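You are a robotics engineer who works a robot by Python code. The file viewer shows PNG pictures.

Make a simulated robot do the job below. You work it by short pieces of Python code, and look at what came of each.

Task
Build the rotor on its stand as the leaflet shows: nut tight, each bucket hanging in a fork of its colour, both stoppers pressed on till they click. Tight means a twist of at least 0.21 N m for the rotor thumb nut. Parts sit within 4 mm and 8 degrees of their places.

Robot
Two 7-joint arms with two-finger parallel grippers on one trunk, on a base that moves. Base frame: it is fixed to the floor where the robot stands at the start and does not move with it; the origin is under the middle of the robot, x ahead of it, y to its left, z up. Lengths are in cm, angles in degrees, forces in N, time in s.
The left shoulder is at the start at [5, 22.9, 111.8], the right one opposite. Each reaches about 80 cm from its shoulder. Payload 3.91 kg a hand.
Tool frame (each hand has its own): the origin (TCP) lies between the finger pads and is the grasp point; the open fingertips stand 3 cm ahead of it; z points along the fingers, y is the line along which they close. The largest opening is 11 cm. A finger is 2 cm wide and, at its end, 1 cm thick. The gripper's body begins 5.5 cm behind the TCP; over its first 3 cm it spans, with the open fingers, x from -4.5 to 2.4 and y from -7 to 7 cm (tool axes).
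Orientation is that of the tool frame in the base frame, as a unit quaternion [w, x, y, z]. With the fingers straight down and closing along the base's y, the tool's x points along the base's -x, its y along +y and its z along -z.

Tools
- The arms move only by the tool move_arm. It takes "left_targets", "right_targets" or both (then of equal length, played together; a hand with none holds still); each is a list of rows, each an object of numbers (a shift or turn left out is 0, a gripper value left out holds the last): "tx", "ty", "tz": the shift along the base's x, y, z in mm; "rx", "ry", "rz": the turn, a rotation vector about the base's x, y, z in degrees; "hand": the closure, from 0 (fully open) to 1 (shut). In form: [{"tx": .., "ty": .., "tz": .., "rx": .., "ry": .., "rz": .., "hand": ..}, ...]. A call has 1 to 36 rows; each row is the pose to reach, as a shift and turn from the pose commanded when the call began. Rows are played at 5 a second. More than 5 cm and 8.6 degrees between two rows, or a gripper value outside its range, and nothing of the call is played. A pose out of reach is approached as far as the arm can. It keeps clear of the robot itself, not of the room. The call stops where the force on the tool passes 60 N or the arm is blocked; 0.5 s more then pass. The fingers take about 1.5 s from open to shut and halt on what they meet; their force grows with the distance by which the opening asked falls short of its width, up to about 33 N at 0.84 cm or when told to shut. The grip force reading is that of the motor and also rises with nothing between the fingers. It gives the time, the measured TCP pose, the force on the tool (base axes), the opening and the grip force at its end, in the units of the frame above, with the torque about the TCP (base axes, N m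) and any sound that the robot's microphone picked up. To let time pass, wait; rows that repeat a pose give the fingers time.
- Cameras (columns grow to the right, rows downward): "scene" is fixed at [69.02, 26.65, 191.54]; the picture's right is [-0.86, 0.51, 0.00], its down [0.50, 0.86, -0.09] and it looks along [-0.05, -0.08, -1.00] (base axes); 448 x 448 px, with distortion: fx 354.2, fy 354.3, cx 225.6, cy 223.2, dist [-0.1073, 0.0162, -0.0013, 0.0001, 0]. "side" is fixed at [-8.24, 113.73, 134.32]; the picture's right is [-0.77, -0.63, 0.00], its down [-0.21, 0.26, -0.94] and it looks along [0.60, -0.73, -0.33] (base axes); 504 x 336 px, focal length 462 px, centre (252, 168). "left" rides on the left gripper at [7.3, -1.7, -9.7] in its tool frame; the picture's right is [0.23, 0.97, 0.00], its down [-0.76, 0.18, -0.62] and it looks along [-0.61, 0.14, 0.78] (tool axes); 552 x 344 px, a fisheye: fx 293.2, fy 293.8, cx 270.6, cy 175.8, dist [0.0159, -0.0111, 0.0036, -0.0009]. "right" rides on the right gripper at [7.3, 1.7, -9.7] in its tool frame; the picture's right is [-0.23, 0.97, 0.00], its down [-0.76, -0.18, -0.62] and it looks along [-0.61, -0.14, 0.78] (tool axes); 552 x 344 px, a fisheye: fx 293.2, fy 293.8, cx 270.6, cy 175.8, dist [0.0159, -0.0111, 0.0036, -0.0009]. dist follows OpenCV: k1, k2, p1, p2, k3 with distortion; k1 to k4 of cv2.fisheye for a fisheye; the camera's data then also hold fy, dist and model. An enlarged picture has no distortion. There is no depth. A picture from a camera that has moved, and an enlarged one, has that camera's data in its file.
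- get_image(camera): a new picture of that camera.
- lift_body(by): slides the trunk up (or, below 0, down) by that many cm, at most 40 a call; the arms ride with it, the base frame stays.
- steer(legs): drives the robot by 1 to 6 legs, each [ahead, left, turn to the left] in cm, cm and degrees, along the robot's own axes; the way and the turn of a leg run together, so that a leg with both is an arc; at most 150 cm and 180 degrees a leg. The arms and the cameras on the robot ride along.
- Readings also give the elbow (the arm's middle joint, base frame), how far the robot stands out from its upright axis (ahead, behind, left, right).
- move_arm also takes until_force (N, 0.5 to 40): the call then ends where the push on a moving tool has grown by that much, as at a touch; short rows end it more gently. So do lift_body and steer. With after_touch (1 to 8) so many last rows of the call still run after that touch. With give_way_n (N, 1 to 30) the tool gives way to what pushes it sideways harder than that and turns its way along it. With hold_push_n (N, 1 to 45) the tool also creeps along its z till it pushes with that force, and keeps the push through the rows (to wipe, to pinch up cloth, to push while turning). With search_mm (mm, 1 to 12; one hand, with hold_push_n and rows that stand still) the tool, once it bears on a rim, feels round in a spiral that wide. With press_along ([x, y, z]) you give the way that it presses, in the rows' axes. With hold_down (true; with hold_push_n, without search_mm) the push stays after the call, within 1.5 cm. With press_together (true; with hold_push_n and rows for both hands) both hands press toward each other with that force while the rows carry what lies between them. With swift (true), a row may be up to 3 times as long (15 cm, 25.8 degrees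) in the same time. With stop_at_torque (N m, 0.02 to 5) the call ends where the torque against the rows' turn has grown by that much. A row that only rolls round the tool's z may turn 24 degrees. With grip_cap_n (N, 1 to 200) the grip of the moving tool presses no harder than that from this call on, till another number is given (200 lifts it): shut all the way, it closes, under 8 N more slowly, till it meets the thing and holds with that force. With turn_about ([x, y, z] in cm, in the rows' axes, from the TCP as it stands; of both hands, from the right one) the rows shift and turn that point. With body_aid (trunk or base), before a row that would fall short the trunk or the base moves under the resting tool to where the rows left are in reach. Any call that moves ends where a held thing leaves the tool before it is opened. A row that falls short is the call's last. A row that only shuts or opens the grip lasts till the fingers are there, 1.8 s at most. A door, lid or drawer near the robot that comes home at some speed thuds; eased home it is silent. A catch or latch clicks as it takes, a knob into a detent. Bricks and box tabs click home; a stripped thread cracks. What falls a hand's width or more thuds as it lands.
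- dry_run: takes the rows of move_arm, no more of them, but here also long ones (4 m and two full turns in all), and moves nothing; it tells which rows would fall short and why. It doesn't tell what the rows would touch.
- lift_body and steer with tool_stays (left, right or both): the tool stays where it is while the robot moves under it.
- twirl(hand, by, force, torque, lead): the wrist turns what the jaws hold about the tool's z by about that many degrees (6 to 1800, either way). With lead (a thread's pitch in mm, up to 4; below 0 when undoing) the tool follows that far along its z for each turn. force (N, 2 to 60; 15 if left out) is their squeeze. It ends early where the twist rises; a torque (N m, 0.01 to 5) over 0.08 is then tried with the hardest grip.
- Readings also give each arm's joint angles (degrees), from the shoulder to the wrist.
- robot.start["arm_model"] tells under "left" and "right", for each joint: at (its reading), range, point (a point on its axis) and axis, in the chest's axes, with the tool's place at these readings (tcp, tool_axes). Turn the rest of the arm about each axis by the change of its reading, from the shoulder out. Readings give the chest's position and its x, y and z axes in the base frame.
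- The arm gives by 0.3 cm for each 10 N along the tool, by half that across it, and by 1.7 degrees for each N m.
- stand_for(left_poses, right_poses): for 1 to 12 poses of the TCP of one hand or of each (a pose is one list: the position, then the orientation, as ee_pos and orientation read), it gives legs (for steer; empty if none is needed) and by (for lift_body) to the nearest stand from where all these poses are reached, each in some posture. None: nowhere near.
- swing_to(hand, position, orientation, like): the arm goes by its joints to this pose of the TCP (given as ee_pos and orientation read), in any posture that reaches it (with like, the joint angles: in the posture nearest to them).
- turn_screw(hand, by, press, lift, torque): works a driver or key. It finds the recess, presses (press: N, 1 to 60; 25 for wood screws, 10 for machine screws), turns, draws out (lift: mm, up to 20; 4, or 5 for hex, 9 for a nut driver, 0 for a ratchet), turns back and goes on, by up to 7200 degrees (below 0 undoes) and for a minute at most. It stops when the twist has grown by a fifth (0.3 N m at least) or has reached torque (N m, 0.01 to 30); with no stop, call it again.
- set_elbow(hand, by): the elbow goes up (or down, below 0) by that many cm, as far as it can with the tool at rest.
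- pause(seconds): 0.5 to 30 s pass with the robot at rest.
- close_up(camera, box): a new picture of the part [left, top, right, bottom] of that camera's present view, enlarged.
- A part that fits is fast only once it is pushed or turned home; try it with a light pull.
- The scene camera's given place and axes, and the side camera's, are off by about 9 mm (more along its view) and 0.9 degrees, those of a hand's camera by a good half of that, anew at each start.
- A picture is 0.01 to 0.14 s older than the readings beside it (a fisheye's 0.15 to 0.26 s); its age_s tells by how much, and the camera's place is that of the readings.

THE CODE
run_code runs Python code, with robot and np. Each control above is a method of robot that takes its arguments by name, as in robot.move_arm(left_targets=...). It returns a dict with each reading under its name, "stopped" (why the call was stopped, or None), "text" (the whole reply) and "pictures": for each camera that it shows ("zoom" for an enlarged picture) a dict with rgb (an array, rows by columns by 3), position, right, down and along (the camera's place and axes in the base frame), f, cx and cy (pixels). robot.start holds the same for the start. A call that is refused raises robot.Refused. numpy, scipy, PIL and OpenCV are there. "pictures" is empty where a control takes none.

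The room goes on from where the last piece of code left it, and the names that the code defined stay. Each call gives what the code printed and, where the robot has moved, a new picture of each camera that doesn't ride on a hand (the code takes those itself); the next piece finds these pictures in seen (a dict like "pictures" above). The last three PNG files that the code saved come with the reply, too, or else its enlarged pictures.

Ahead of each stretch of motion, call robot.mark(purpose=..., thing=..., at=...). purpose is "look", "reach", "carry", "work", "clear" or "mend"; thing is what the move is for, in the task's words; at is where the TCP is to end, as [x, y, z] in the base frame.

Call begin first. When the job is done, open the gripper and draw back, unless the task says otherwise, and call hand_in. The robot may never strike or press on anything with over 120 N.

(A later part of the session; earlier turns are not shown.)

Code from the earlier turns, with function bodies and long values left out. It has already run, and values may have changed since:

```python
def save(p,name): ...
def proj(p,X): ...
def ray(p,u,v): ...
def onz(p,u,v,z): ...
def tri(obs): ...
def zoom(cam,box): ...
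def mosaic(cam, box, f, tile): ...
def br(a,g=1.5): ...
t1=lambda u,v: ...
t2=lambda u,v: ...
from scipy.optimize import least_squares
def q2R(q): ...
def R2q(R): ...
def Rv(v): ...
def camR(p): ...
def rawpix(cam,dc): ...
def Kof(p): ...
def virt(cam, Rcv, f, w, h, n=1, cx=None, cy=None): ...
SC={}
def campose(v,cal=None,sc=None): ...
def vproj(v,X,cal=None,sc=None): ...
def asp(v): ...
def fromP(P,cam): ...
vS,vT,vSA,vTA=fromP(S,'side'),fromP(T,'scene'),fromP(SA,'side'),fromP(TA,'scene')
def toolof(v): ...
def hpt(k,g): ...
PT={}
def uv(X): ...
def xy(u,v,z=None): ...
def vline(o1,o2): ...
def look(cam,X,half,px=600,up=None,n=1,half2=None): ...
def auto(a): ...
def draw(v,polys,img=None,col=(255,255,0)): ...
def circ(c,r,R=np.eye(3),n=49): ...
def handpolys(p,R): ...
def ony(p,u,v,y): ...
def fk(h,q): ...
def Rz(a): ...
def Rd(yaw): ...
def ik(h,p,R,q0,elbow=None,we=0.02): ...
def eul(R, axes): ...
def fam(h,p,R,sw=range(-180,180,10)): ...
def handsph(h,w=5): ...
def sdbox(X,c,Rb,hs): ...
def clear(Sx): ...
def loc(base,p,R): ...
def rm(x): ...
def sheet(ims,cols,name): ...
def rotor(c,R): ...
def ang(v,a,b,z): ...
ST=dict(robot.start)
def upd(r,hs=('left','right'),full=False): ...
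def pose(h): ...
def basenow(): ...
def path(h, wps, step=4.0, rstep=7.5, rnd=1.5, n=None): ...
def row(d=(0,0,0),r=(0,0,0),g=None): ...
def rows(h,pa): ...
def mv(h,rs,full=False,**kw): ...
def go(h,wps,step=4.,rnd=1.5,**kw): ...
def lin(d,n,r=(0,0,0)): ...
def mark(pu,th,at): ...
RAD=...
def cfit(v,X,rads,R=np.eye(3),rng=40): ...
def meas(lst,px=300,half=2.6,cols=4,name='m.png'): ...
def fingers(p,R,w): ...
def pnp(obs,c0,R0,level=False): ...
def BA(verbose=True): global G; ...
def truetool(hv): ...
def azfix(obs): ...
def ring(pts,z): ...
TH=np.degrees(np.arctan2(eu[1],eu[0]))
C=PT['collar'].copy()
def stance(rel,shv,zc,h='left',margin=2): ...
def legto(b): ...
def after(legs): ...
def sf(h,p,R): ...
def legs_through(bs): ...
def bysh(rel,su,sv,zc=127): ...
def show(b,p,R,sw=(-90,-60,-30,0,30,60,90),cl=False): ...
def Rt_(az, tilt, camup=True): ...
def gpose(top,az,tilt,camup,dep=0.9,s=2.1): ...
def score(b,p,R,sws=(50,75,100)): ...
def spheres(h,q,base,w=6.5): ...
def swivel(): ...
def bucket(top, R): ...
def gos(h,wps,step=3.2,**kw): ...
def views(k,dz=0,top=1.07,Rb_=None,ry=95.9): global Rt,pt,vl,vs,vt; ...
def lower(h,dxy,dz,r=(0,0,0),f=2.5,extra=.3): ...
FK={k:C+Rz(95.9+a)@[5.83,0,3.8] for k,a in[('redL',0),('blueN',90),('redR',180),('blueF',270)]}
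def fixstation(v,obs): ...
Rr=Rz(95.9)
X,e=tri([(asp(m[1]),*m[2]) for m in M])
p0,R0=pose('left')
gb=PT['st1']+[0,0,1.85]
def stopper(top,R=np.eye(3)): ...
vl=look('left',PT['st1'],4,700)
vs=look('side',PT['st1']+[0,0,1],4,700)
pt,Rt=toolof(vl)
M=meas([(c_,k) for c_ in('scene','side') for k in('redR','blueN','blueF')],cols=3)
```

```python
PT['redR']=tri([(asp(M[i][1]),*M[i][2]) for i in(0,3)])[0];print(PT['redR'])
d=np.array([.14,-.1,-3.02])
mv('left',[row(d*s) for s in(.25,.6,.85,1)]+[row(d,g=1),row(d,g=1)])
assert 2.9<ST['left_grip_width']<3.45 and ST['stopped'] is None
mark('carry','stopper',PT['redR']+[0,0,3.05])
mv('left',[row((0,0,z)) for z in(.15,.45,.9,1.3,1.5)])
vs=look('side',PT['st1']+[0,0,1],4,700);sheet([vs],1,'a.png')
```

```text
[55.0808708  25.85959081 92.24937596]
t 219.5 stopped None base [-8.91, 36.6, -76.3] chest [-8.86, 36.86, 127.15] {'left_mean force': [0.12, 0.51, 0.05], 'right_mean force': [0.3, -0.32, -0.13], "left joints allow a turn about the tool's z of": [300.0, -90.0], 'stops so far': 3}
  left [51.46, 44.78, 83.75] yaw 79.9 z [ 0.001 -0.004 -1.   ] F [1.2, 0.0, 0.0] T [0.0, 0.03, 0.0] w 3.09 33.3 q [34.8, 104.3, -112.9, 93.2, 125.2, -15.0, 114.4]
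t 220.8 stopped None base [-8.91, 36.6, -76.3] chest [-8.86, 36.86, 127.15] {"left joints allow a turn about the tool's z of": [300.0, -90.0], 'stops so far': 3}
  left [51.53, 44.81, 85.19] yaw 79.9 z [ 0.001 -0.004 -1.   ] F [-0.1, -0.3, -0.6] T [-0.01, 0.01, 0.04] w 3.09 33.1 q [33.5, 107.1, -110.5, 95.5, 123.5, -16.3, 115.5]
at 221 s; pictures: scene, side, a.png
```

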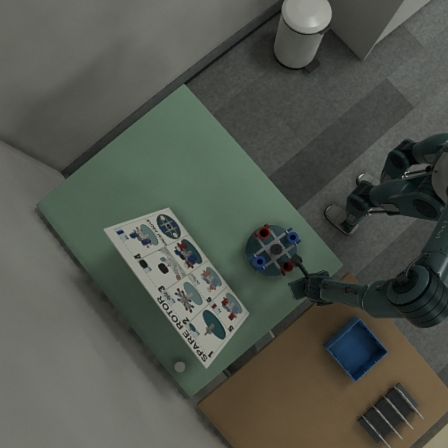

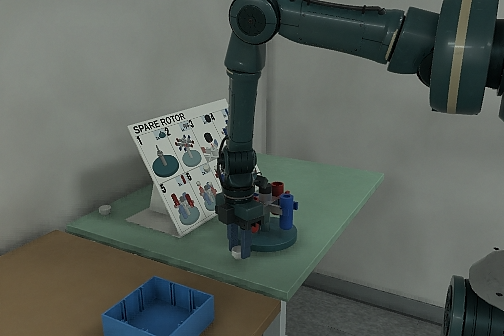

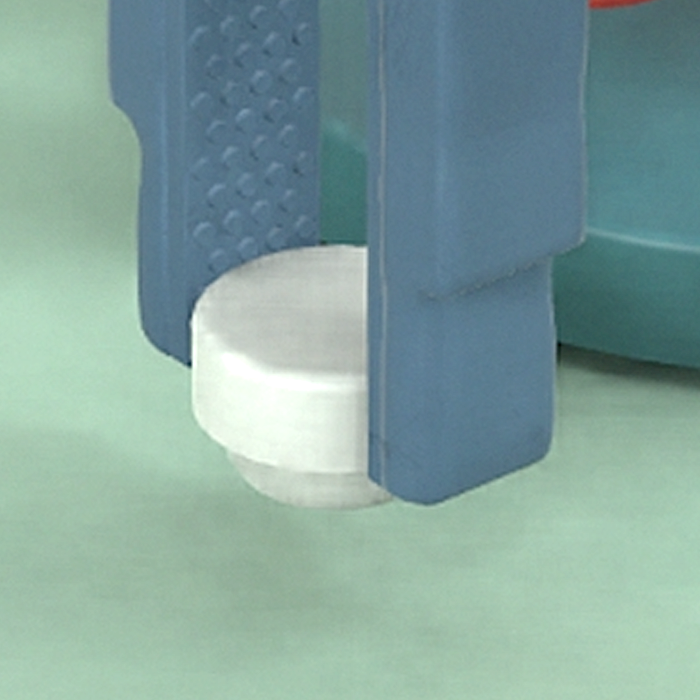

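```python
p0,R0=pose('left');t_=PT['redR']
gos('left',[(np.r_[p0[:2],94],None,None),([52.2,41,100],Rd(55),None),([54.7,28,100],Rd(10),None),(np.r_[t_[:2],97.2],Rd(5.9),None)],step=3);swivel()
vl=look('left',t_+[0,0,1],4,800);vs=look('side',t_+[0,0,1],4,800);pt,Rt=toolof(vl);print(pt)
sheet([draw(v,stopper(pt+Rt[:,2]*1.82)+[circ(t_,1.57),circ(t_-[0,0,2],1.57)]) for v in(vl,vs)],2,'a.png')
```

```text
t 224.6 stopped None base [-8.91, 36.6, -76.3] chest [-8.86, 36.86, 127.2] {"left joints allow a turn about the tool's z of": [240.0, -100.0], 'stops so far': 3}
  left [55.06, 25.76, 97.31] yaw 6.0 z [ 0.  0. -1.] F [0.5, 1.0, 0.6] T [0.01, -0.01, -0.05] w 3.09 33.3 q [32.1, 106.2, -67.9, 96.9, 101.8, -54.6, 72.3]
swivel 55 D 43.5 {'lfhand': 21.2, 'lfarm': 28.2, 'wall': 46.2} fk err [-0.02 -0.07  0.11]
[55.09779199 25.83919666 97.35652793]
at 225 s; pictures: scene, side, a.png
```

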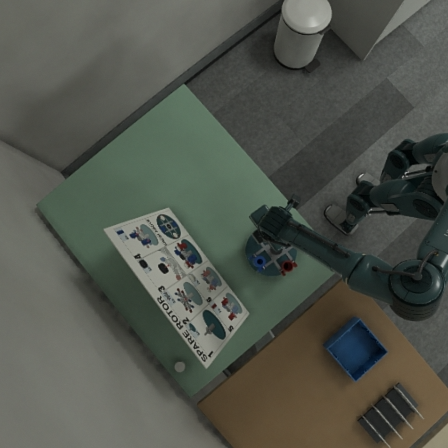

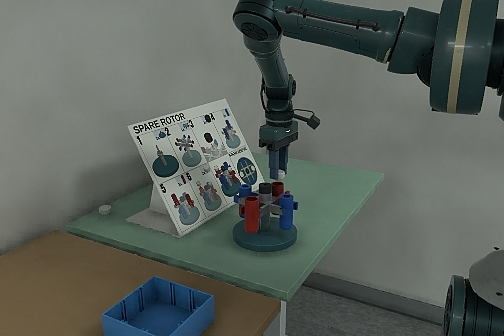

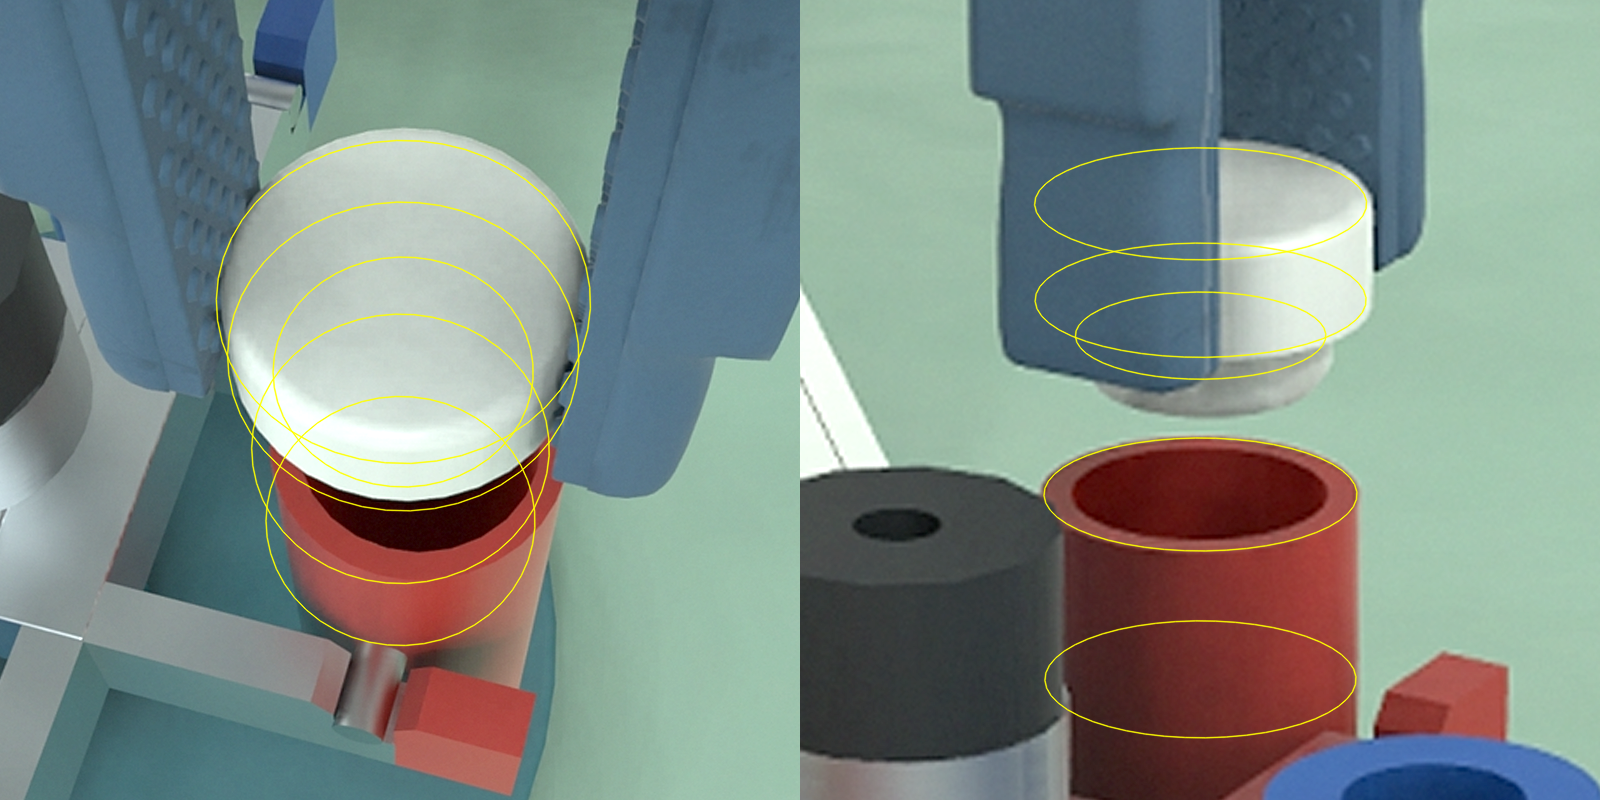

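```python
mv('left',[row((0,0,-.35)),row((0,0,-.6)),row((0,0,-.6)),row((0,0,-.6))])
vl=look('left',t_+[0,0,1],3,800);vs=look('side',t_+[0,0,1],3,800);pt,Rt=toolof(vl);print(pt)
sheet([draw(v,stopper(pt+Rt@[-.13,0,1.82])[:2]+[circ(t_,1.57)]) for v in(vl,vs)],2,'a.png')
```

```text
t 225.5 stopped None base [-8.91, 36.6, -76.3] chest [-8.86, 36.86, 127.2] {'left_mean force': [-0.11, -0.12, -0.14], 'right_mean force': [0.23, 0.04, 0.08], "left joints allow a turn about the tool's z of": [240.0, -100.0], 'stops so far': 3}
  left [54.9, 25.75, 96.79] yaw 6.0 z [ 0.    -0.002 -1.   ] F [0.7, -0.6, 0.4] T [-0.03, -0.02, -0.01] w 3.09 33.0 q [31.9, 105.6, -68.3, 96.6, 101.5, -54.0, 72.5]
[54.88464017 25.82753081 96.74340933]
at 226 s; pictures: scene, side, a.png
```

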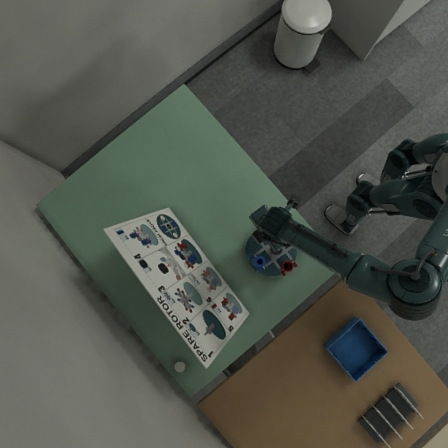

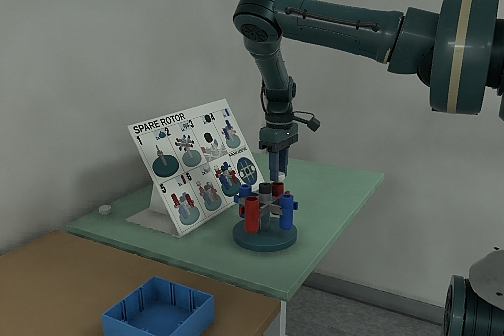

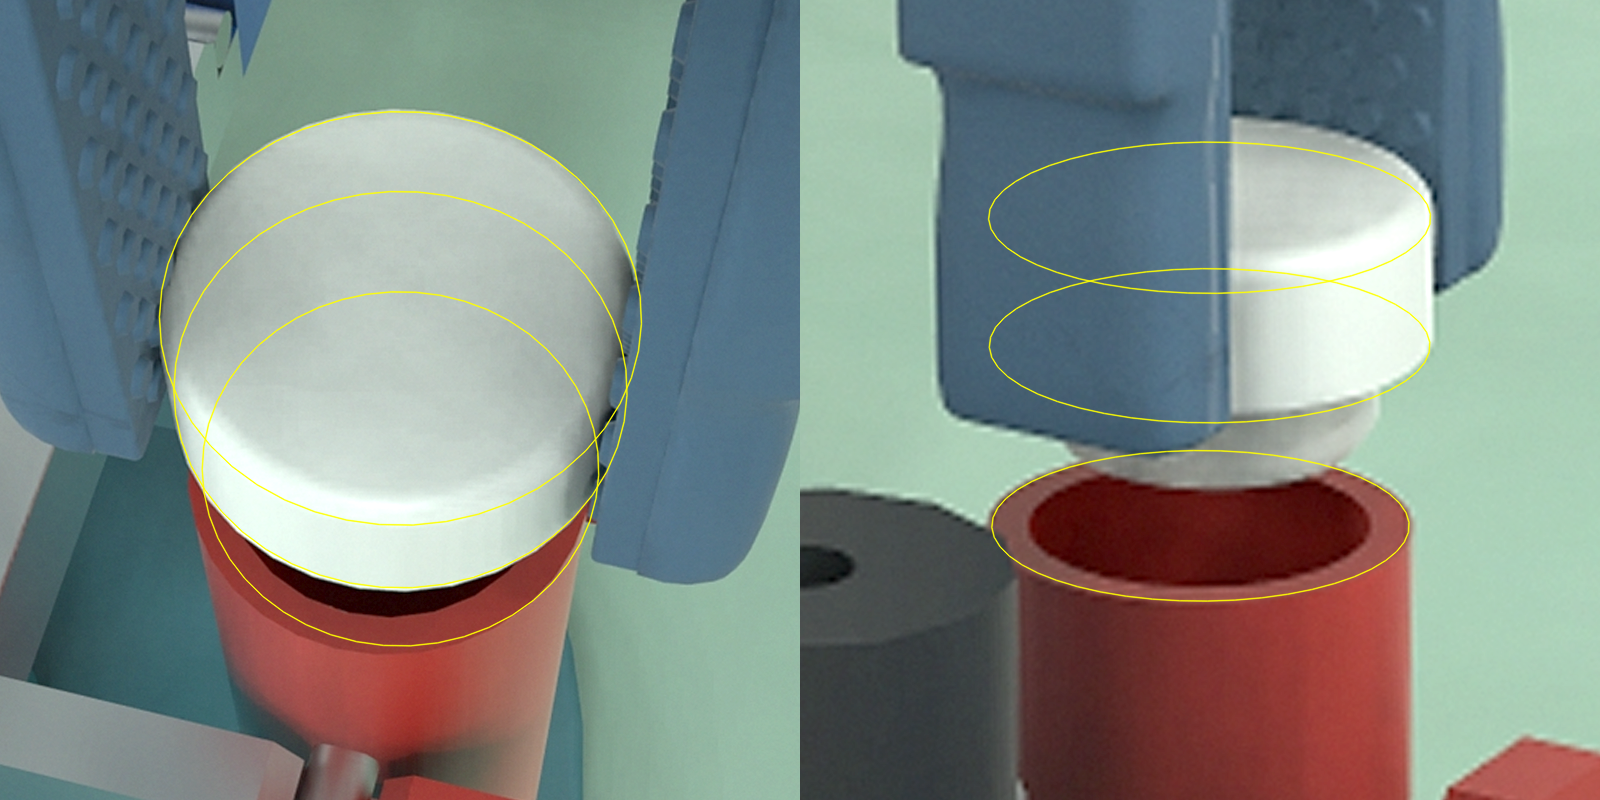

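```python
mark('work','stopper',t_+[0,0,3.0])
zs=[.2,.45,.7,.9,1.05,1.2,1.35,1.5,1.62,1.74,1.86,1.98,2.1,2.2]
mv('left',[row(np.r_[np.array([.05,.1])*min(1,(i+1)/2),-z]) for i,z in enumerate(zs)],until_force=20)
vl=look('left',t_+[0,0,0],3,700);vs=look('side',t_+[0,0,0],3,700);sheet([vl,draw(vs,[circ(t_,1.65)])],2,'a.png')
```

```text
t 228.5 stopped None base [-8.91, 36.6, -76.3] chest [-9.17, 36.97, 127.05] {"left joints allow a turn about the tool's z of": [240.0, -100.0], 'stops so far': 3}
  left [55.05, 25.84, 95.26] yaw 6.1 z [ 0.004 -0.004 -1.   ] F [-1.3, -0.2, 15.5] T [0.01, 0.06, -0.01] w 3.09 33.4 q [31.1, 103.9, -69.5, 95.0, 101.1, -51.9, 72.2]
at 229 s; pictures: scene, side, a.png
```

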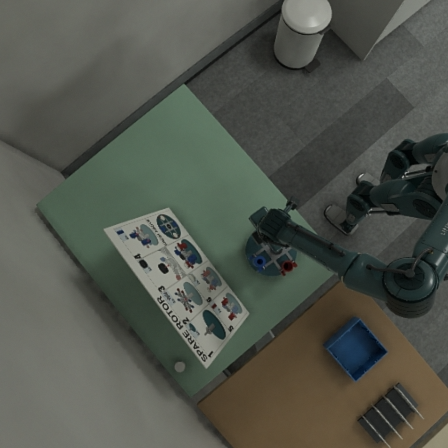

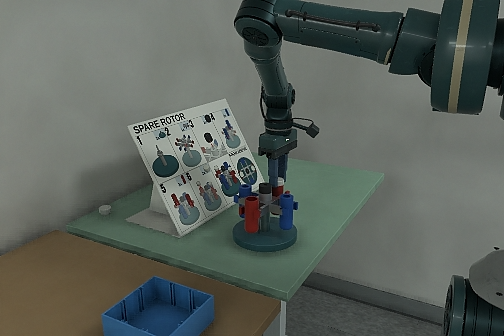

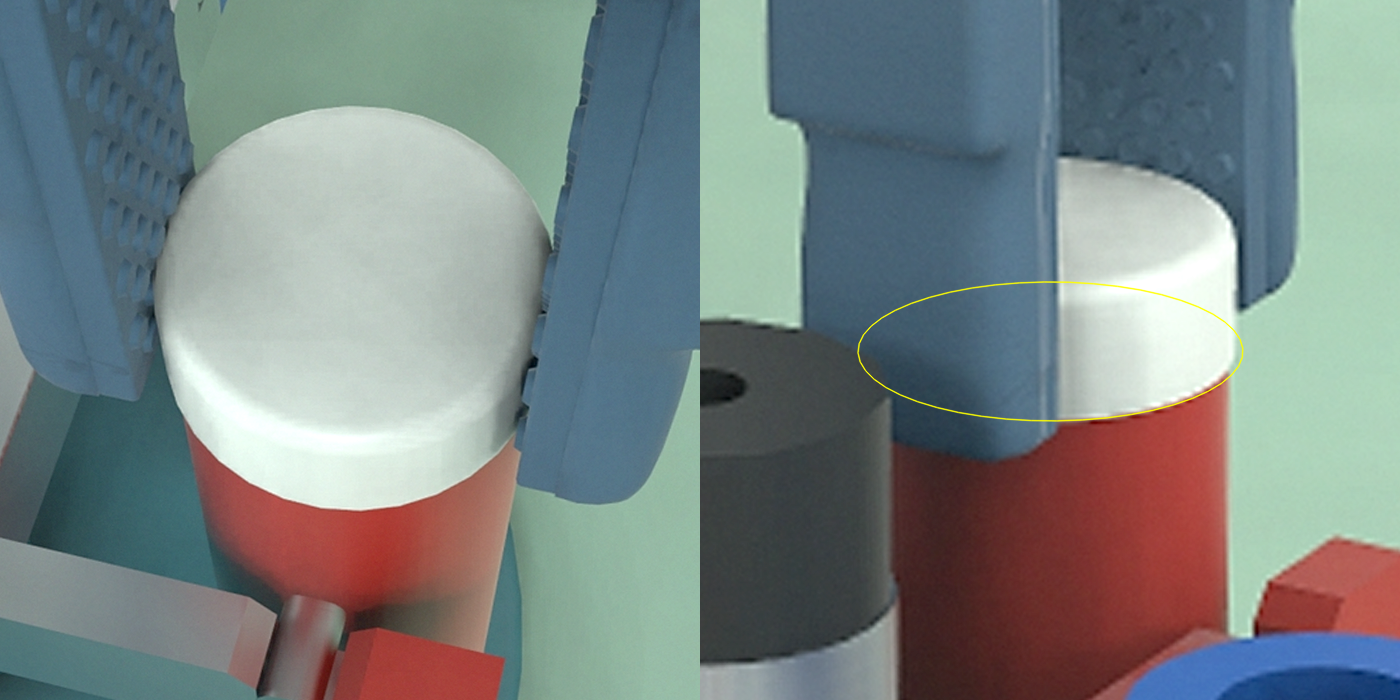

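```python
print(ST['text'])
```

```text
time_s: 228.5
left_ee_pos: [55.05, 25.84, 95.26]
left_orientation: [0.002, -0.053, 0.999, -0.002]
left_force: [-1.3, -0.2, 15.5]
left_torque: [0.01, 0.06, -0.01]
left_grip_width: 3.09
left_finger_force: 33.4
left_joint angles: [31.1, 103.9, -69.5, 95.0, 101.1, -51.9, 72.2]
left_elbow: [43.61, 47.21, 132.34]
right_ee_pos: [-19.8, 4.14, 118.43]
right_orientation: [-0.001, 0.496, 0.869, -0.002]
right_force: [0.9, 0.7, 0.2]
right_torque: [0.01, 0.0, 0.02]
right_grip_width: 5.19
right_finger_force: 0.0
right_joint angles: [101.6, 54.8, -77.8, 135.3, -69.6, 100.5, -113.7]
right_elbow: [-48.99, 2.31, 131.45]
left joints allow a turn about the tool's z of: [240.0, -100.0]
trunk travel left (down, up): [-49.0, 1.3]
robot x, y, heading: [-8.91, 36.6, -76.3]
stands out: [34.1, 29.5, 64.2, 53.6]
chest position: [-9.17, 36.97, 127.05]
chest axes: [[0.2374, -0.9714, 0.0007], [0.9714, 0.2374, 0.0015], [-0.0016, 0.0003, 1.0]]
stops so far: 3
at 229 s; pictures: none, as the robot has not moved
```

```python
mv('left',lin((0,0,-.42),4))
print(ST['text'].splitlines()[-3:])
vl=look('left',t_+[0,0,0],3,500);vs=look('side',t_+[0,0,0],3,500);sheet([vl,draw(vs,[circ(t_,1.65)])],2,'a.png')
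```

```text
t 229.5 stopped None base [-8.91, 36.6, -76.3] chest [-9.21, 37.08, 127.11] {"left joints allow a turn about the tool's z of": [240.0, -100.0], 'stops so far': 3}
  left [55.05, 25.83, 95.25] yaw 6.1 z [ 0.006 -0.004 -1.   ] F [-2.9, 0.9, 23.0] T [0.08, 0.08, -0.04] w 3.09 33.0 q [31.0, 103.7, -69.5, 94.8, 101.0, -51.9, 72.2]
['chest position: [-9.21, 37.08, 127.11]', 'chest axes: [[0.2375, -0.9714, 0.0012], [0.9714, 0.2375, 0.0024], [-0.0026, 0.0006, 1.0]]', 'stops so far: 3']
at 230 s; pictures: scene, side, a.png
```

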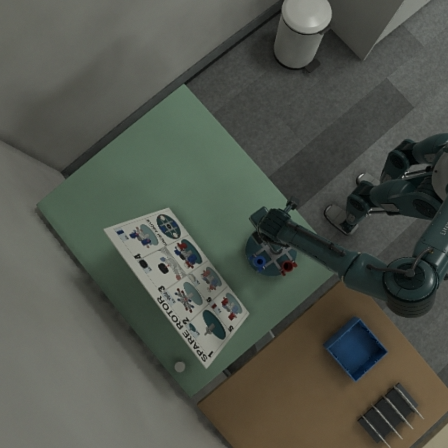

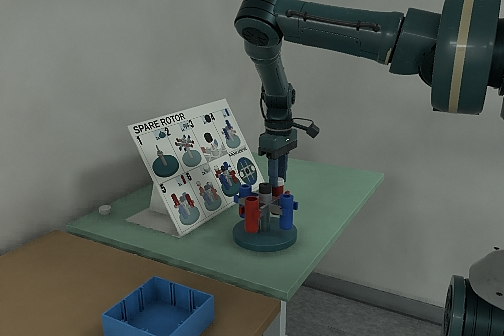

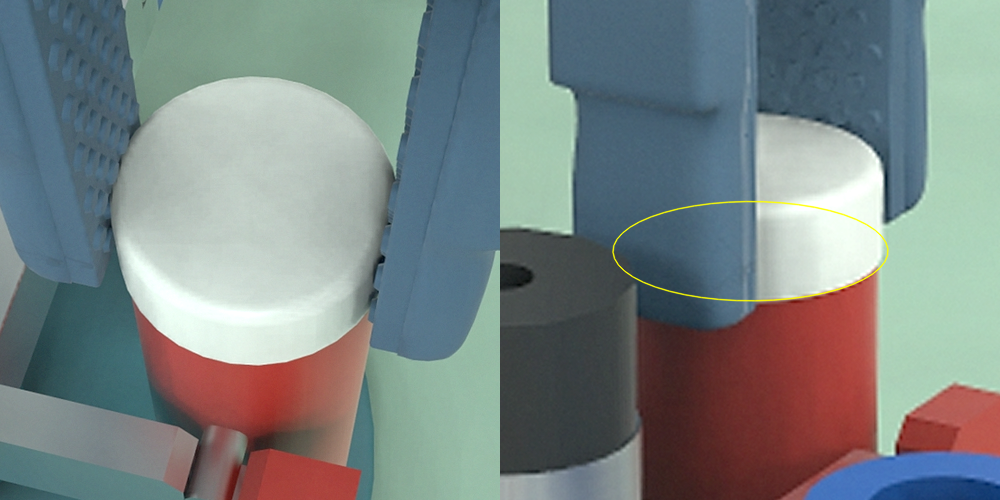

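```python
mv('left',lin((0,0,1.42),5)+[row((0,0,1.42))]*2)
print(ST['text'].splitlines()[-2:])
vl=look('left',t_+[0,0,0],3,600);vs=look('side',t_+[0,0,0],3,600);sheet([vl,draw(vs,[circ(t_,1.65)])],2,'a.png')
```

```text
t 231.1 stopped None base [-8.91, 36.6, -76.3] chest [-8.96, 37.04, 127.09] {'left_mean force': [0.03, 0.04, -0.06], 'right_mean force': [-0.25, -0.13, -0.11], "left joints allow a turn about the tool's z of": [240.0, -100.0], 'stops so far': 3}
  left [55.09, 25.9, 95.58] yaw 6.1 z [ 0.    -0.002 -1.   ] F [0.3, -0.1, -0.7] T [0.06, -0.04, -0.01] w 3.09 33.0 q [31.1, 104.5, -69.2, 95.6, 101.2, -52.4, 72.3]
['chest axes: [[0.2374, -0.9714, 0.0], [0.9714, 0.2374, -0.0001], [0.0001, 0.0, 1.0]]', 'stops so far: 3']
at 231 s; pictures: scene, side, a.png
```

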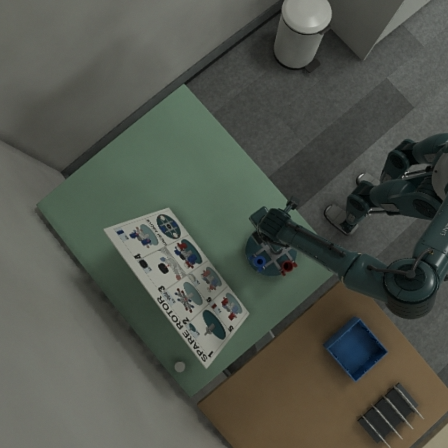

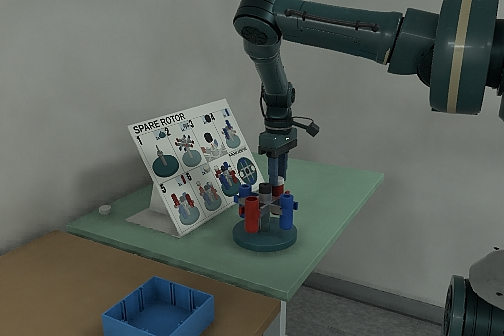

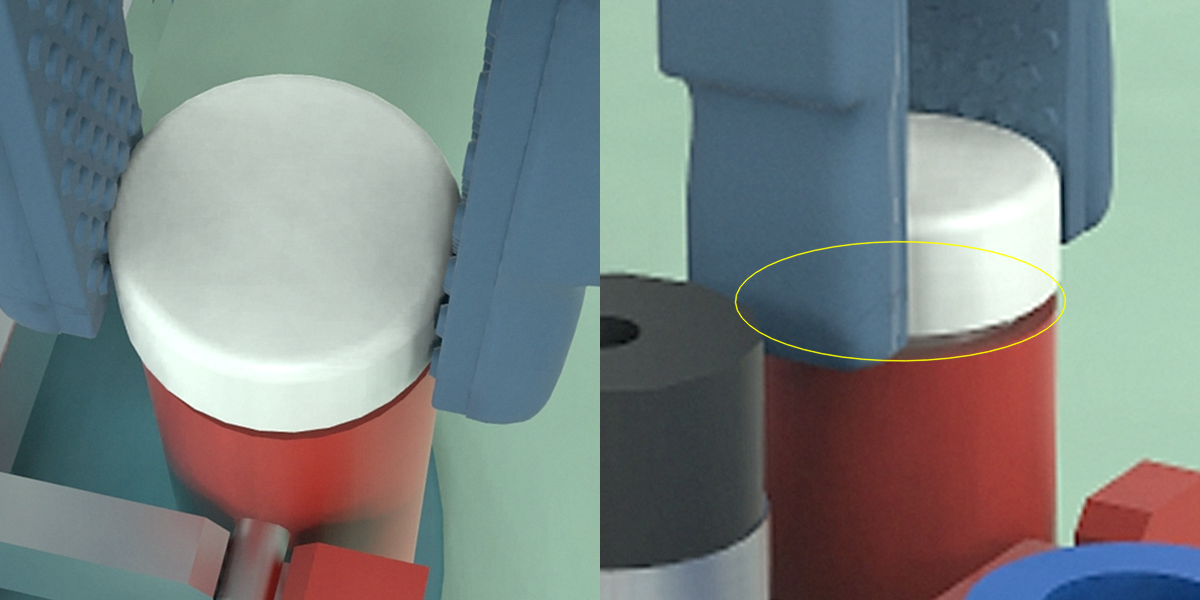

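```python
mark('mend','stopper',t_+[0,0,3.05])
mv('left',[row((0,0,z)) for z in(.35,.75,.45,.1,-.15,-.28)]+[row((0,0,-.28),g=1-4.3/11)])
mark('work','stopper',t_+[0,0,4.2])
mv('left',[row((.03,0,.7)),row((.06,0,1.4)),row((.08,0,1.8)),row((.08,0,1.8),g=1-1.2/11)])
vl=look('left',t_+[0,0,1],3,600);vs=look('side',t_+[0,0,1],3,600);sheet([vl,draw(vs,[circ(t_,1.65)])],2,'a.png')
```

```text
t 232.8 stopped None base [-8.9, 36.6, -76.3] chest [-8.96, 37.04, 127.1] {"left joints allow a turn about the tool's z of": [240.0, -100.0], 'heard': 'snap', 'stops so far': 3}
  left [55.1, 25.85, 95.3] yaw 6.1 z [ 0.002  0.    -1.   ] F [-0.5, -0.3, 0.0] T [0.0, -0.03, -0.02] w 4.33 0.0 q [30.9, 104.0, -69.2, 95.3, 101.0, -52.1, 72.4]
t 234.5 stopped None base [-8.91, 36.6, -76.3] chest [-8.97, 37.04, 127.1] {"left joints allow a turn about the tool's z of": [240.0, -100.0], 'stops so far': 3}
  left [55.18, 25.76, 97.1] yaw 6.1 z [ 0.002  0.    -1.   ] F [-0.2, 0.3, -0.8] T [-0.03, -0.02, 0.02] w 1.2 0.1 q [31.7, 106.0, -67.8, 96.4, 102.1, -54.4, 71.9]
at 235 s; pictures: scene, side, a.png
```

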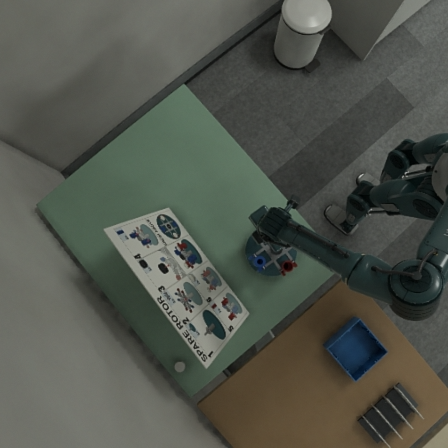

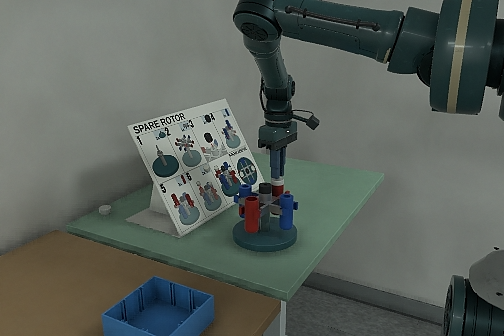

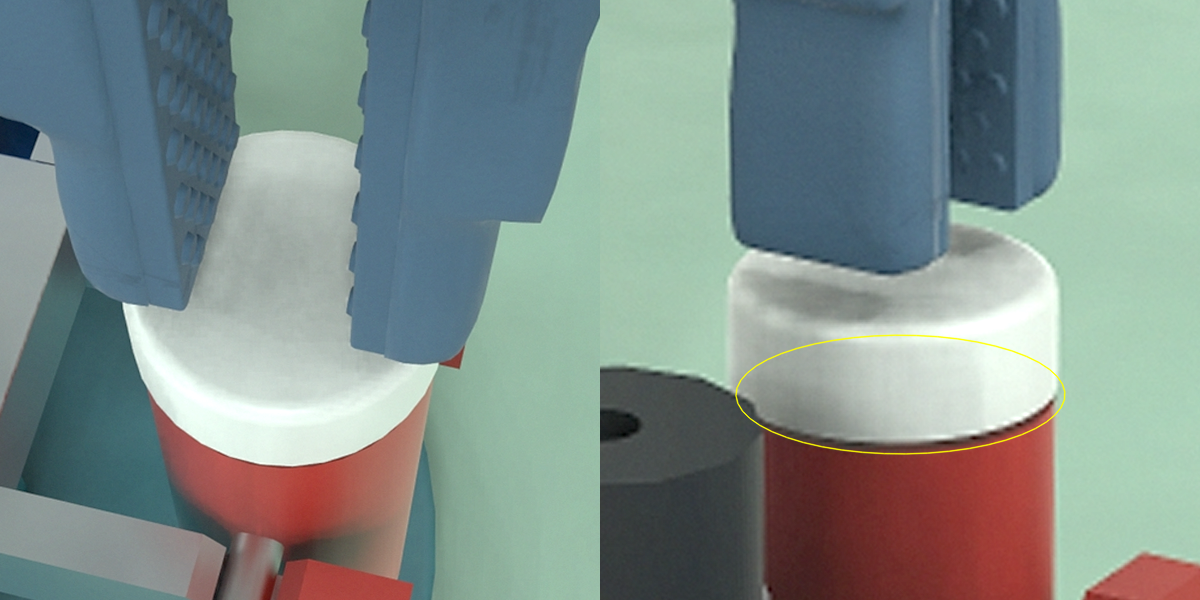

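```python
mv('left',[row((0,0,-z)) for z in(.25,.45,.58,.7,.82,.94,1.06,1.18,1.3,1.42,1.55,1.7)],until_force=22)
vl=look('left',t_+[0,0,1],3,600);vs=look('side',t_+[0,0,1],3,600);sheet([vl,draw(vs,[circ(t_,1.65)])],2,'a.png')
```

```text
t 237.6 stopped stopped in row 12 (left hand): the force on the tool changed by as much as was asked; the commanded pose now lies on the row's line, as far along as the tool got base [-8.9, 36.6, -76.3] chest [-8.96, 36.94, 127.09] {"left joints allow a turn about the tool's z of": [240.0, -100.0], 'stops so far': 3, 'stopped in row 12 (left hand)': "the force on the tool changed by as much as was asked; the commanded pose now lies on the row's line, as far along as the tool got"}
  left [55.39, 25.83, 96.71] yaw 6.1 z [ 0.002  0.    -1.   ] F [0.2, 1.2, 5.3] T [0.02, 0.03, -0.01] w 1.2 0.6 q [31.3, 105.4, -68.1, 95.7, 101.9, -53.8, 71.8]
at 238 s; pictures: scene, side, a.png
```

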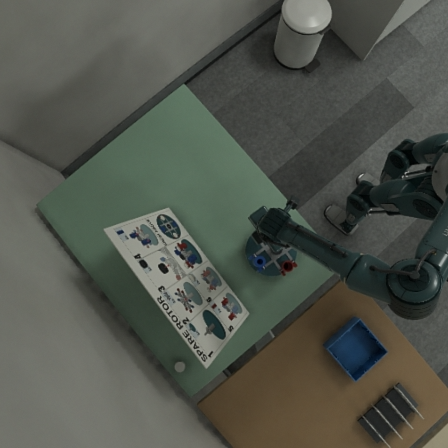

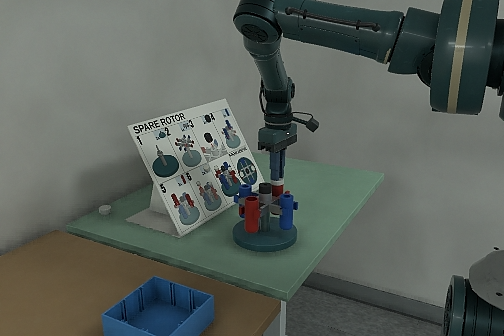

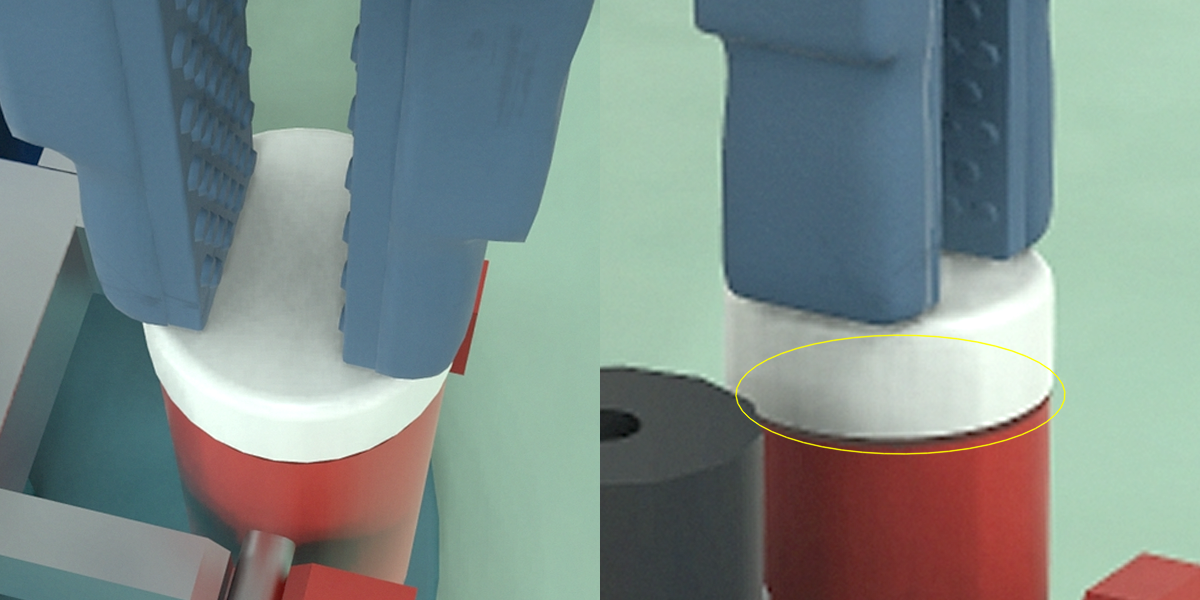

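```python
mv('left',[row((-.05,0,.5)),row((-.05,0,.5),g=1-4.3/11),row((-.08,0,-.3)),row((-.08,0,-.85)),row((-.08,0,-.85),g=1),row((-.08,0,-.85),g=1)])
vs0=look('side',t_+[0,0,-1],3,600);vl0=look('left',t_+[0,0,-1],3,600)
mv('left',lin((0,0,.35),2)+[row((0,0,.35))]*2)
vl=look('left',t_+[0,0,-1],3,600);vs=look('side',t_+[0,0,-1],3,600);sheet([vl0,draw(vs0,[circ(t_,1.65)]),vl,draw(vs,[circ(t_,1.65)])],2,'a.png')
```

```text
t 239.8 stopped None base [-8.91, 36.6, -76.3] chest [-8.78, 37.02, 127.06] {'left_mean force': [-0.06, 0.24, -0.19], 'right_mean force': [0.02, 0.35, 0.01], "left joints allow a turn about the tool's z of": [240.0, -100.0], 'stops so far': 3}
  left [55.03, 25.9, 95.53] yaw 6.1 z [ 0.002  0.    -1.   ] F [-1.4, 0.2, 0.9] T [-0.02, 0.02, -0.03] w 3.09 33.0 q [30.6, 104.4, -68.8, 95.6, 101.2, -52.3, 72.5]
t 240.7 stopped None base [-8.91, 36.6, -76.3] chest [-8.77, 37.02, 127.06] {'left_mean force': [-0.16, 0.18, -0.75], 'right_mean force': [0.28, 0.29, -0.07], "left joints allow a turn about the tool's z of": [240.0, -100.0], 'stops so far': 3}
  left [55.13, 25.81, 95.83] yaw 6.1 z [ 0.002  0.    -1.   ] F [-0.6, -0.8, 0.1] T [-0.02, 0.04, -0.01] w 3.09 32.2 q [30.8, 104.7, -68.6, 95.7, 101.4, -52.7, 72.3]
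at 241 s; pictures: scene, side, a.png
```

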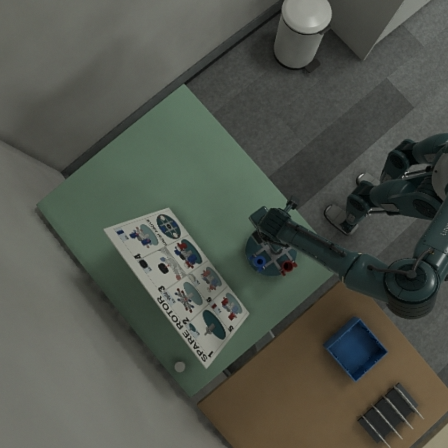

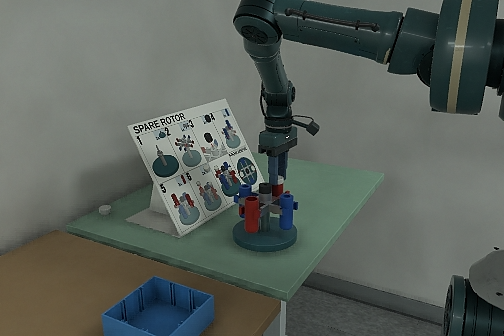

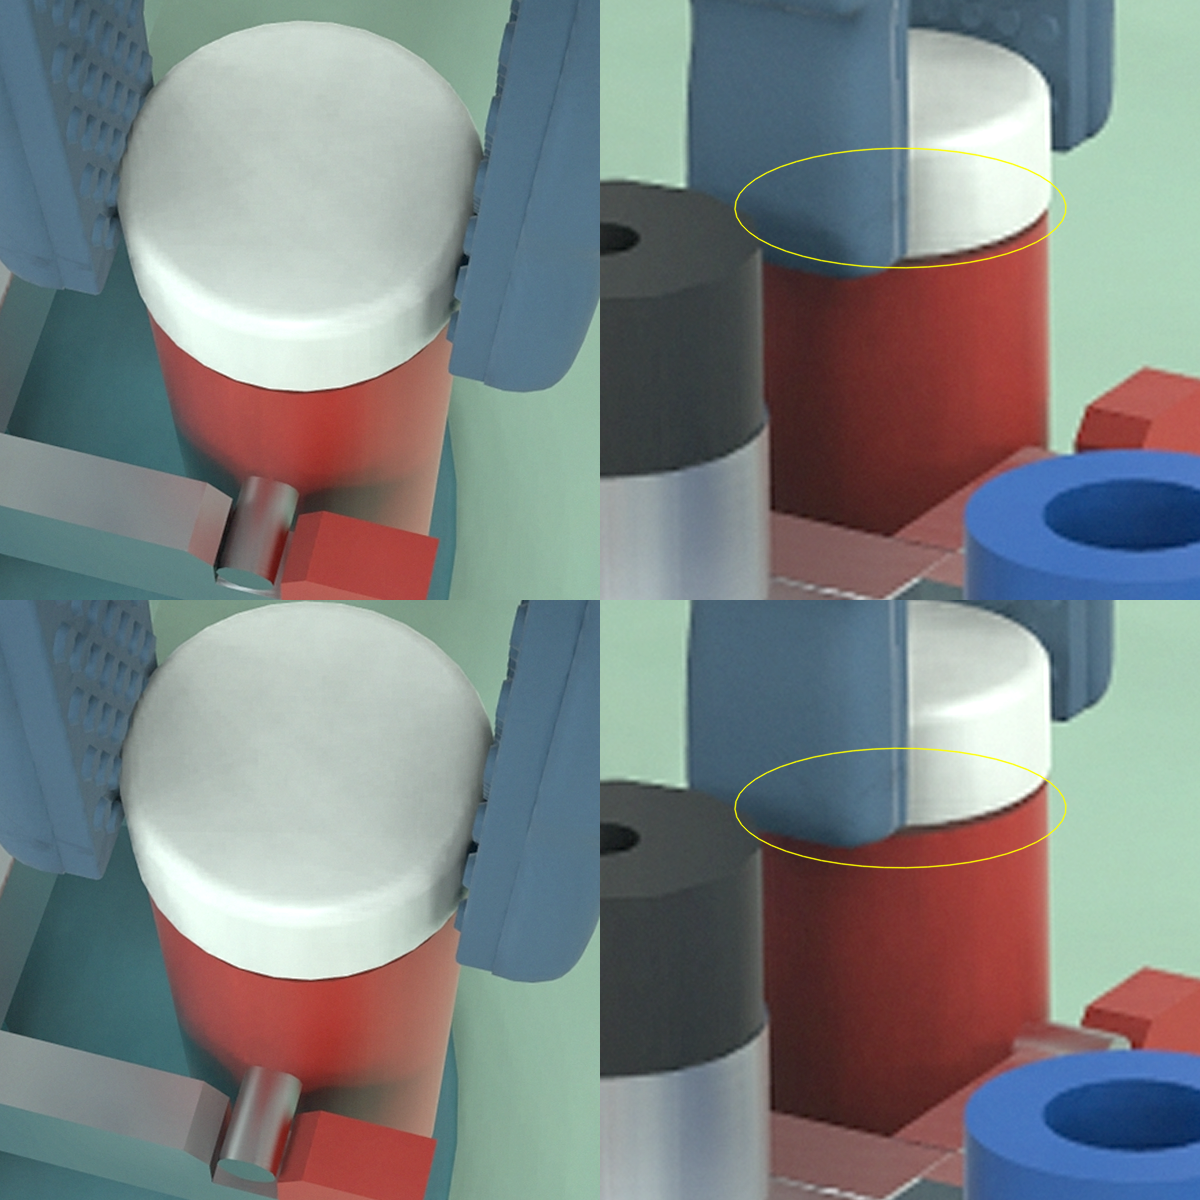

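```python
mark('clear','stopper',t_+[0,0,10])
mv('left',[row((-.03,-.02,-.2)),row((-.05,-.03,-.35)),row((-.05,-.03,-.35),g=1-4.6/11)]+[row((-.05,-.03,z)) for z in(.6,2.2,4,5.5,6.2)])
for tilt in(25,30,35,40):
    best=[]
    for az in(-35,-45,-55,-65):
        for sv in(2,6,10,14):
          for zc in(112,116,120):
            b=bysh(-87,-2.5,sv,zc);p,R=gpose(PT['st2'],TH+az,tilt,False,dep=.6,s=2.4)
            D=np.linalg.norm(p-19*R[:,2]-xy(-2.5,sv,zc))
            if D>59.5: continue
            r=score(b,p,R,sws=(60,90))
            if r: best.append((min(r[0]['lfhand'],r[0]['lfarm'],r[0]['wall']+1),az,sv,zc,round(D,1),r[0],r[1].round().tolist()))
    for x in sorted(best,key=lambda x:-x[0])[:4]: print(tilt,*x)
```

```text
t 242.9 stopped None base [-8.91, 36.6, -76.3] chest [-8.78, 37.02, 127.06] {"left joints allow a turn about the tool's z of": [240.0, -100.0], 'stops so far': 3}
  left [55.06, 25.82, 101.96] yaw 6.1 z [ 0.002  0.    -1.   ] F [0.2, -0.3, -0.1] T [0.01, 0.01, 0.03] w 4.62 0.0 q [33.2, 111.2, -63.6, 99.3, 104.9, -60.0, 71.1]
25 3.2 -45 2 120 59.0 {'lfhand': 7.0, 'lfarm': 4.0, 'wall': 2.2} [-30.0, 69.0, 26.0, 38.0, 94.0, -49.0, -25.0]
25 3.2 -45 6 116 58.3 {'lfhand': 7.0, 'lfarm': 3.9, 'wall': 2.2} [-31.0, 73.0, 27.0, 42.0, 91.0, -52.0, -16.0]
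25 3.2 -45 10 116 59.1 {'lfhand': 7.0, 'lfarm': 3.9, 'wall': 2.2} [-9.0, 76.0, 4.0, 37.0, 92.0, -51.0, -15.0]
25 3.2 -45 14 112 59.2 {'lfhand': 7.0, 'lfarm': 3.9, 'wall': 2.2} [13.0, 79.0, -16.0, 36.0, 91.0, -55.0, -11.0]
30 3.3 -45 2 120 58.1 {'lfhand': 6.9, 'lfarm': 4.2, 'wall': 2.3} [-38.0, 66.0, 33.0, 44.0, 94.0, -43.0, -24.0]
30 3.3 -45 6 120 58.5 {'lfhand': 6.9, 'lfarm': 4.2, 'wall': 2.3} [-27.0, 69.0, 21.0, 41.0, 93.0, -43.0, -20.0]
30 3.3 -45 10 116 58.0 {'lfhand': 6.9, 'lfarm': 4.1, 'wall': 2.3} [-24.0, 74.0, 19.0, 44.0, 90.0, -46.0, -12.0]
30 3.3 -45 10 120 59.2 {'lfhand': 6.9, 'lfarm': 4.1, 'wall': 2.3} [-9.0, 71.0, 3.0, 36.0, 93.0, -42.0, -18.0]
35 3.3 -45 2 120 57.3 {'lfhand': 7.1, 'lfarm': 4.6, 'wall': 2.3} [-42.0, 63.0, 36.0, 48.0, 95.0, -37.0, -25.0]
35 3.3 -45 6 120 57.7 {'lfhand': 7.1, 'lfarm': 4.6, 'wall': 2.3} [-33.0, 66.0, 27.0, 46.0, 93.0, -37.0, -20.0]
35 3.3 -45 10 116 57.0 {'lfhand': 7.1, 'lfarm': 4.6, 'wall': 2.3} [-33.0, 71.0, 27.0, 50.0, 88.0, -40.0, -10.0]
35 3.3 -45 10 120 58.3 {'lfhand': 7.1, 'lfarm': 4.6, 'wall': 2.3} [-20.0, 69.0, 13.0, 42.0, 92.0, -36.0, -17.0]
40 3.3 -45 2 120 56.8 {'lfhand': 7.3, 'lfarm': 5.2, 'wall': 2.3} [-44.0, 60.0, 38.0, 51.0, 98.0, -32.0, -27.0]
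40 3.3 -45 6 120 57.1 {'lfhand': 7.3, 'lfarm': 5.2, 'wall': 2.3} [-37.0, 64.0, 30.0, 50.0, 94.0, -31.0, -21.0]
40 3.3 -45 10 116 56.2 {'lfhand': 7.3, 'lfarm': 5.2, 'wall': 2.3} [-38.0, 68.0, 32.0, 54.0, 87.0, -33.0, -9.0]
40 3.3 -45 10 120 57.6 {'lfhand': 7.3, 'lfarm': 5.2, 'wall': 2.3} [-26.0, 67.0, 19.0, 47.0, 92.0, -30.0, -16.0]
at 243 s; pictures: scene, side
```

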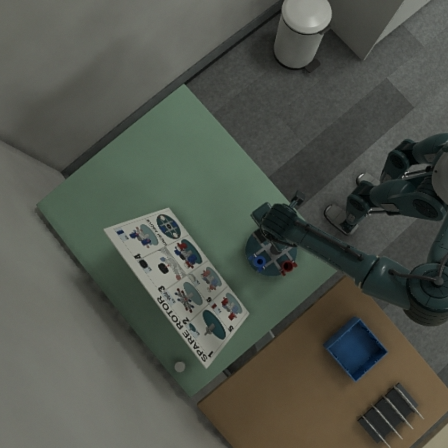

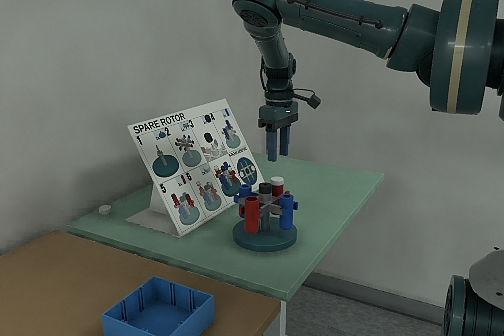

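```python
print('brown',uv(tri([(asp(vTA),1121,883),(asp(vSA),843,908)])[0]))
gs2,Rs2=gpose(PT['st2'],TH-45,30,False,dep=.6,s=2.5)
mark('reach','stopper',gs2)
upd(robot.lift_body(by=-10,tool_stays='left'),('left',));swivel();assert ST['stopped'] is None
b=basenow();upd(robot.steer(legs=[legto((xy(-25.6,9.7,b[0][2]),b[1]))]),('left',));swivel()
b=basenow();sh=b[0]+Rz(b[1])@[5,22.9,0];print(uv(b[0]),uv(pose('left')[0]),uv(gs2),np.linalg.norm(gs2-19*Rs2[:,2]-sh))
W2=[(xy(41,1,101),Rt_(TH-30,18,False),5.0),(xy(52,-.5,95),Rs2,None),(gs2-Rs2[:,2]*3.5,Rs2,None)]
def pclear(pa,w=5):
    b=basenow()
    for p,R,g in pa:
        cs=[clear(spheres('left',q,b,w)) for a,q in fam('left',*loc(b,p,R),sw=[40,55,70,90])]
        print(uv(p).round(0),{k:float(min(c[k] for c in cs)) for k in cs[0]})
pclear(path('left',W2,3.2))
```

```text
brown [ 0.04600236  3.21964244 79.46371425]
t 245.1 stopped None base [-8.91, 36.6, -76.3] chest [-8.96, 36.99, 117.25] {'stops so far': 3}
  left [55.05, 25.85, 101.98] yaw 6.1 z [ 0.002  0.    -1.   ] F [-0.8, -0.8, -0.4] T [0.02, 0.0, -0.02] w 4.62 0.1 q [36.6, 118.3, -53.2, 100.0, 110.5, -74.1, 69.0]
swivel 65 D 42.3 {'lfhand': 23.5, 'lfarm': 30.6, 'wall': 46.2} fk err [-0.06  0.07  0.18]
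leg [-10.3  21.9] 0.0 hip to table 7.1
t 247.8 stopped None base [10.18, 52.26, -76.0] chest [10.15, 52.37, 117.21] {'stops so far': 3}
  left [74.1, 41.47, 101.98] yaw 6.2 z [ 0.002  0.    -1.   ] F [-0.2, 0.3, 0.2] T [0.0, -0.04, -0.01] w 4.62 0.1 q [36.5, 118.3, -53.3, 100.0, 110.5, -74.0, 69.0]
swivel 65 D 42.3 {'lfhand': 5.3, 'lfarm': 14.1, 'wall': 24.6} fk err [0.03 0.02 0.05]
[-25.24018379   9.78344433 117.21      ] [ 35.695113  -12.4719394 101.98     ] [58.52203113 -8.89988475 83.51428134] 57.18966975629453
[ 36. -12. 102.] {'lfhand': 4.9, 'lfarm': 14.1, 'wall': 24.4}
[ 37. -10. 102.] {'lfhand': 4.3, 'lfarm': 14.1, 'wall': 24.0}
[ 38.  -7. 102.] {'lfhand': 3.9, 'lfarm': 14.2, 'wall': 23.5}
[ 39.  -4. 101.] {'lfhand': 3.3, 'lfarm': 14.9, 'wall': 22.9}
[ 40.  -2. 101.] {'lfhand': 4.0, 'lfarm': 16.2, 'wall': 22.3}
[ 41.   0. 101.] {'lfhand': 5.2, 'lfarm': 17.1, 'wall': 20.8}
[ 44.   1. 100.] {'lfhand': 5.0, 'lfarm': 16.0, 'wall': 18.3}
[46.  0. 98.] {'lfhand': 5.2, 'lfarm': 14.2, 'wall': 15.6}
[49. -0. 97.] {'lfhand': 5.2, 'lfarm': 12.7, 'wall': 12.9}
[51. -1. 95.] {'lfhand': 5.1, 'lfarm': 11.5, 'wall': 10.3}
[53. -2. 94.] {'lfhand': 4.8, 'lfarm': 9.6, 'wall': 8.5}
[54. -3. 92.] {'lfhand': 4.3, 'lfarm': 7.4, 'wall': 7.2}
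[55. -5. 90.] {'lfhand': 4.9, 'lfarm': 5.5, 'wall': 5.9}
[56. -6. 88.] {'lfhand': 5.5, 'lfarm': 4.4, 'wall': 5.0}
[57. -7. 87.] {'lfhand': 5.5, 'lfarm': 3.8, 'wall': 4.4}
[57. -8. 87.] {'lfhand': 5.5, 'lfarm': 3.6, 'wall': 4.1}
at 248 s; pictures: scene, side
```

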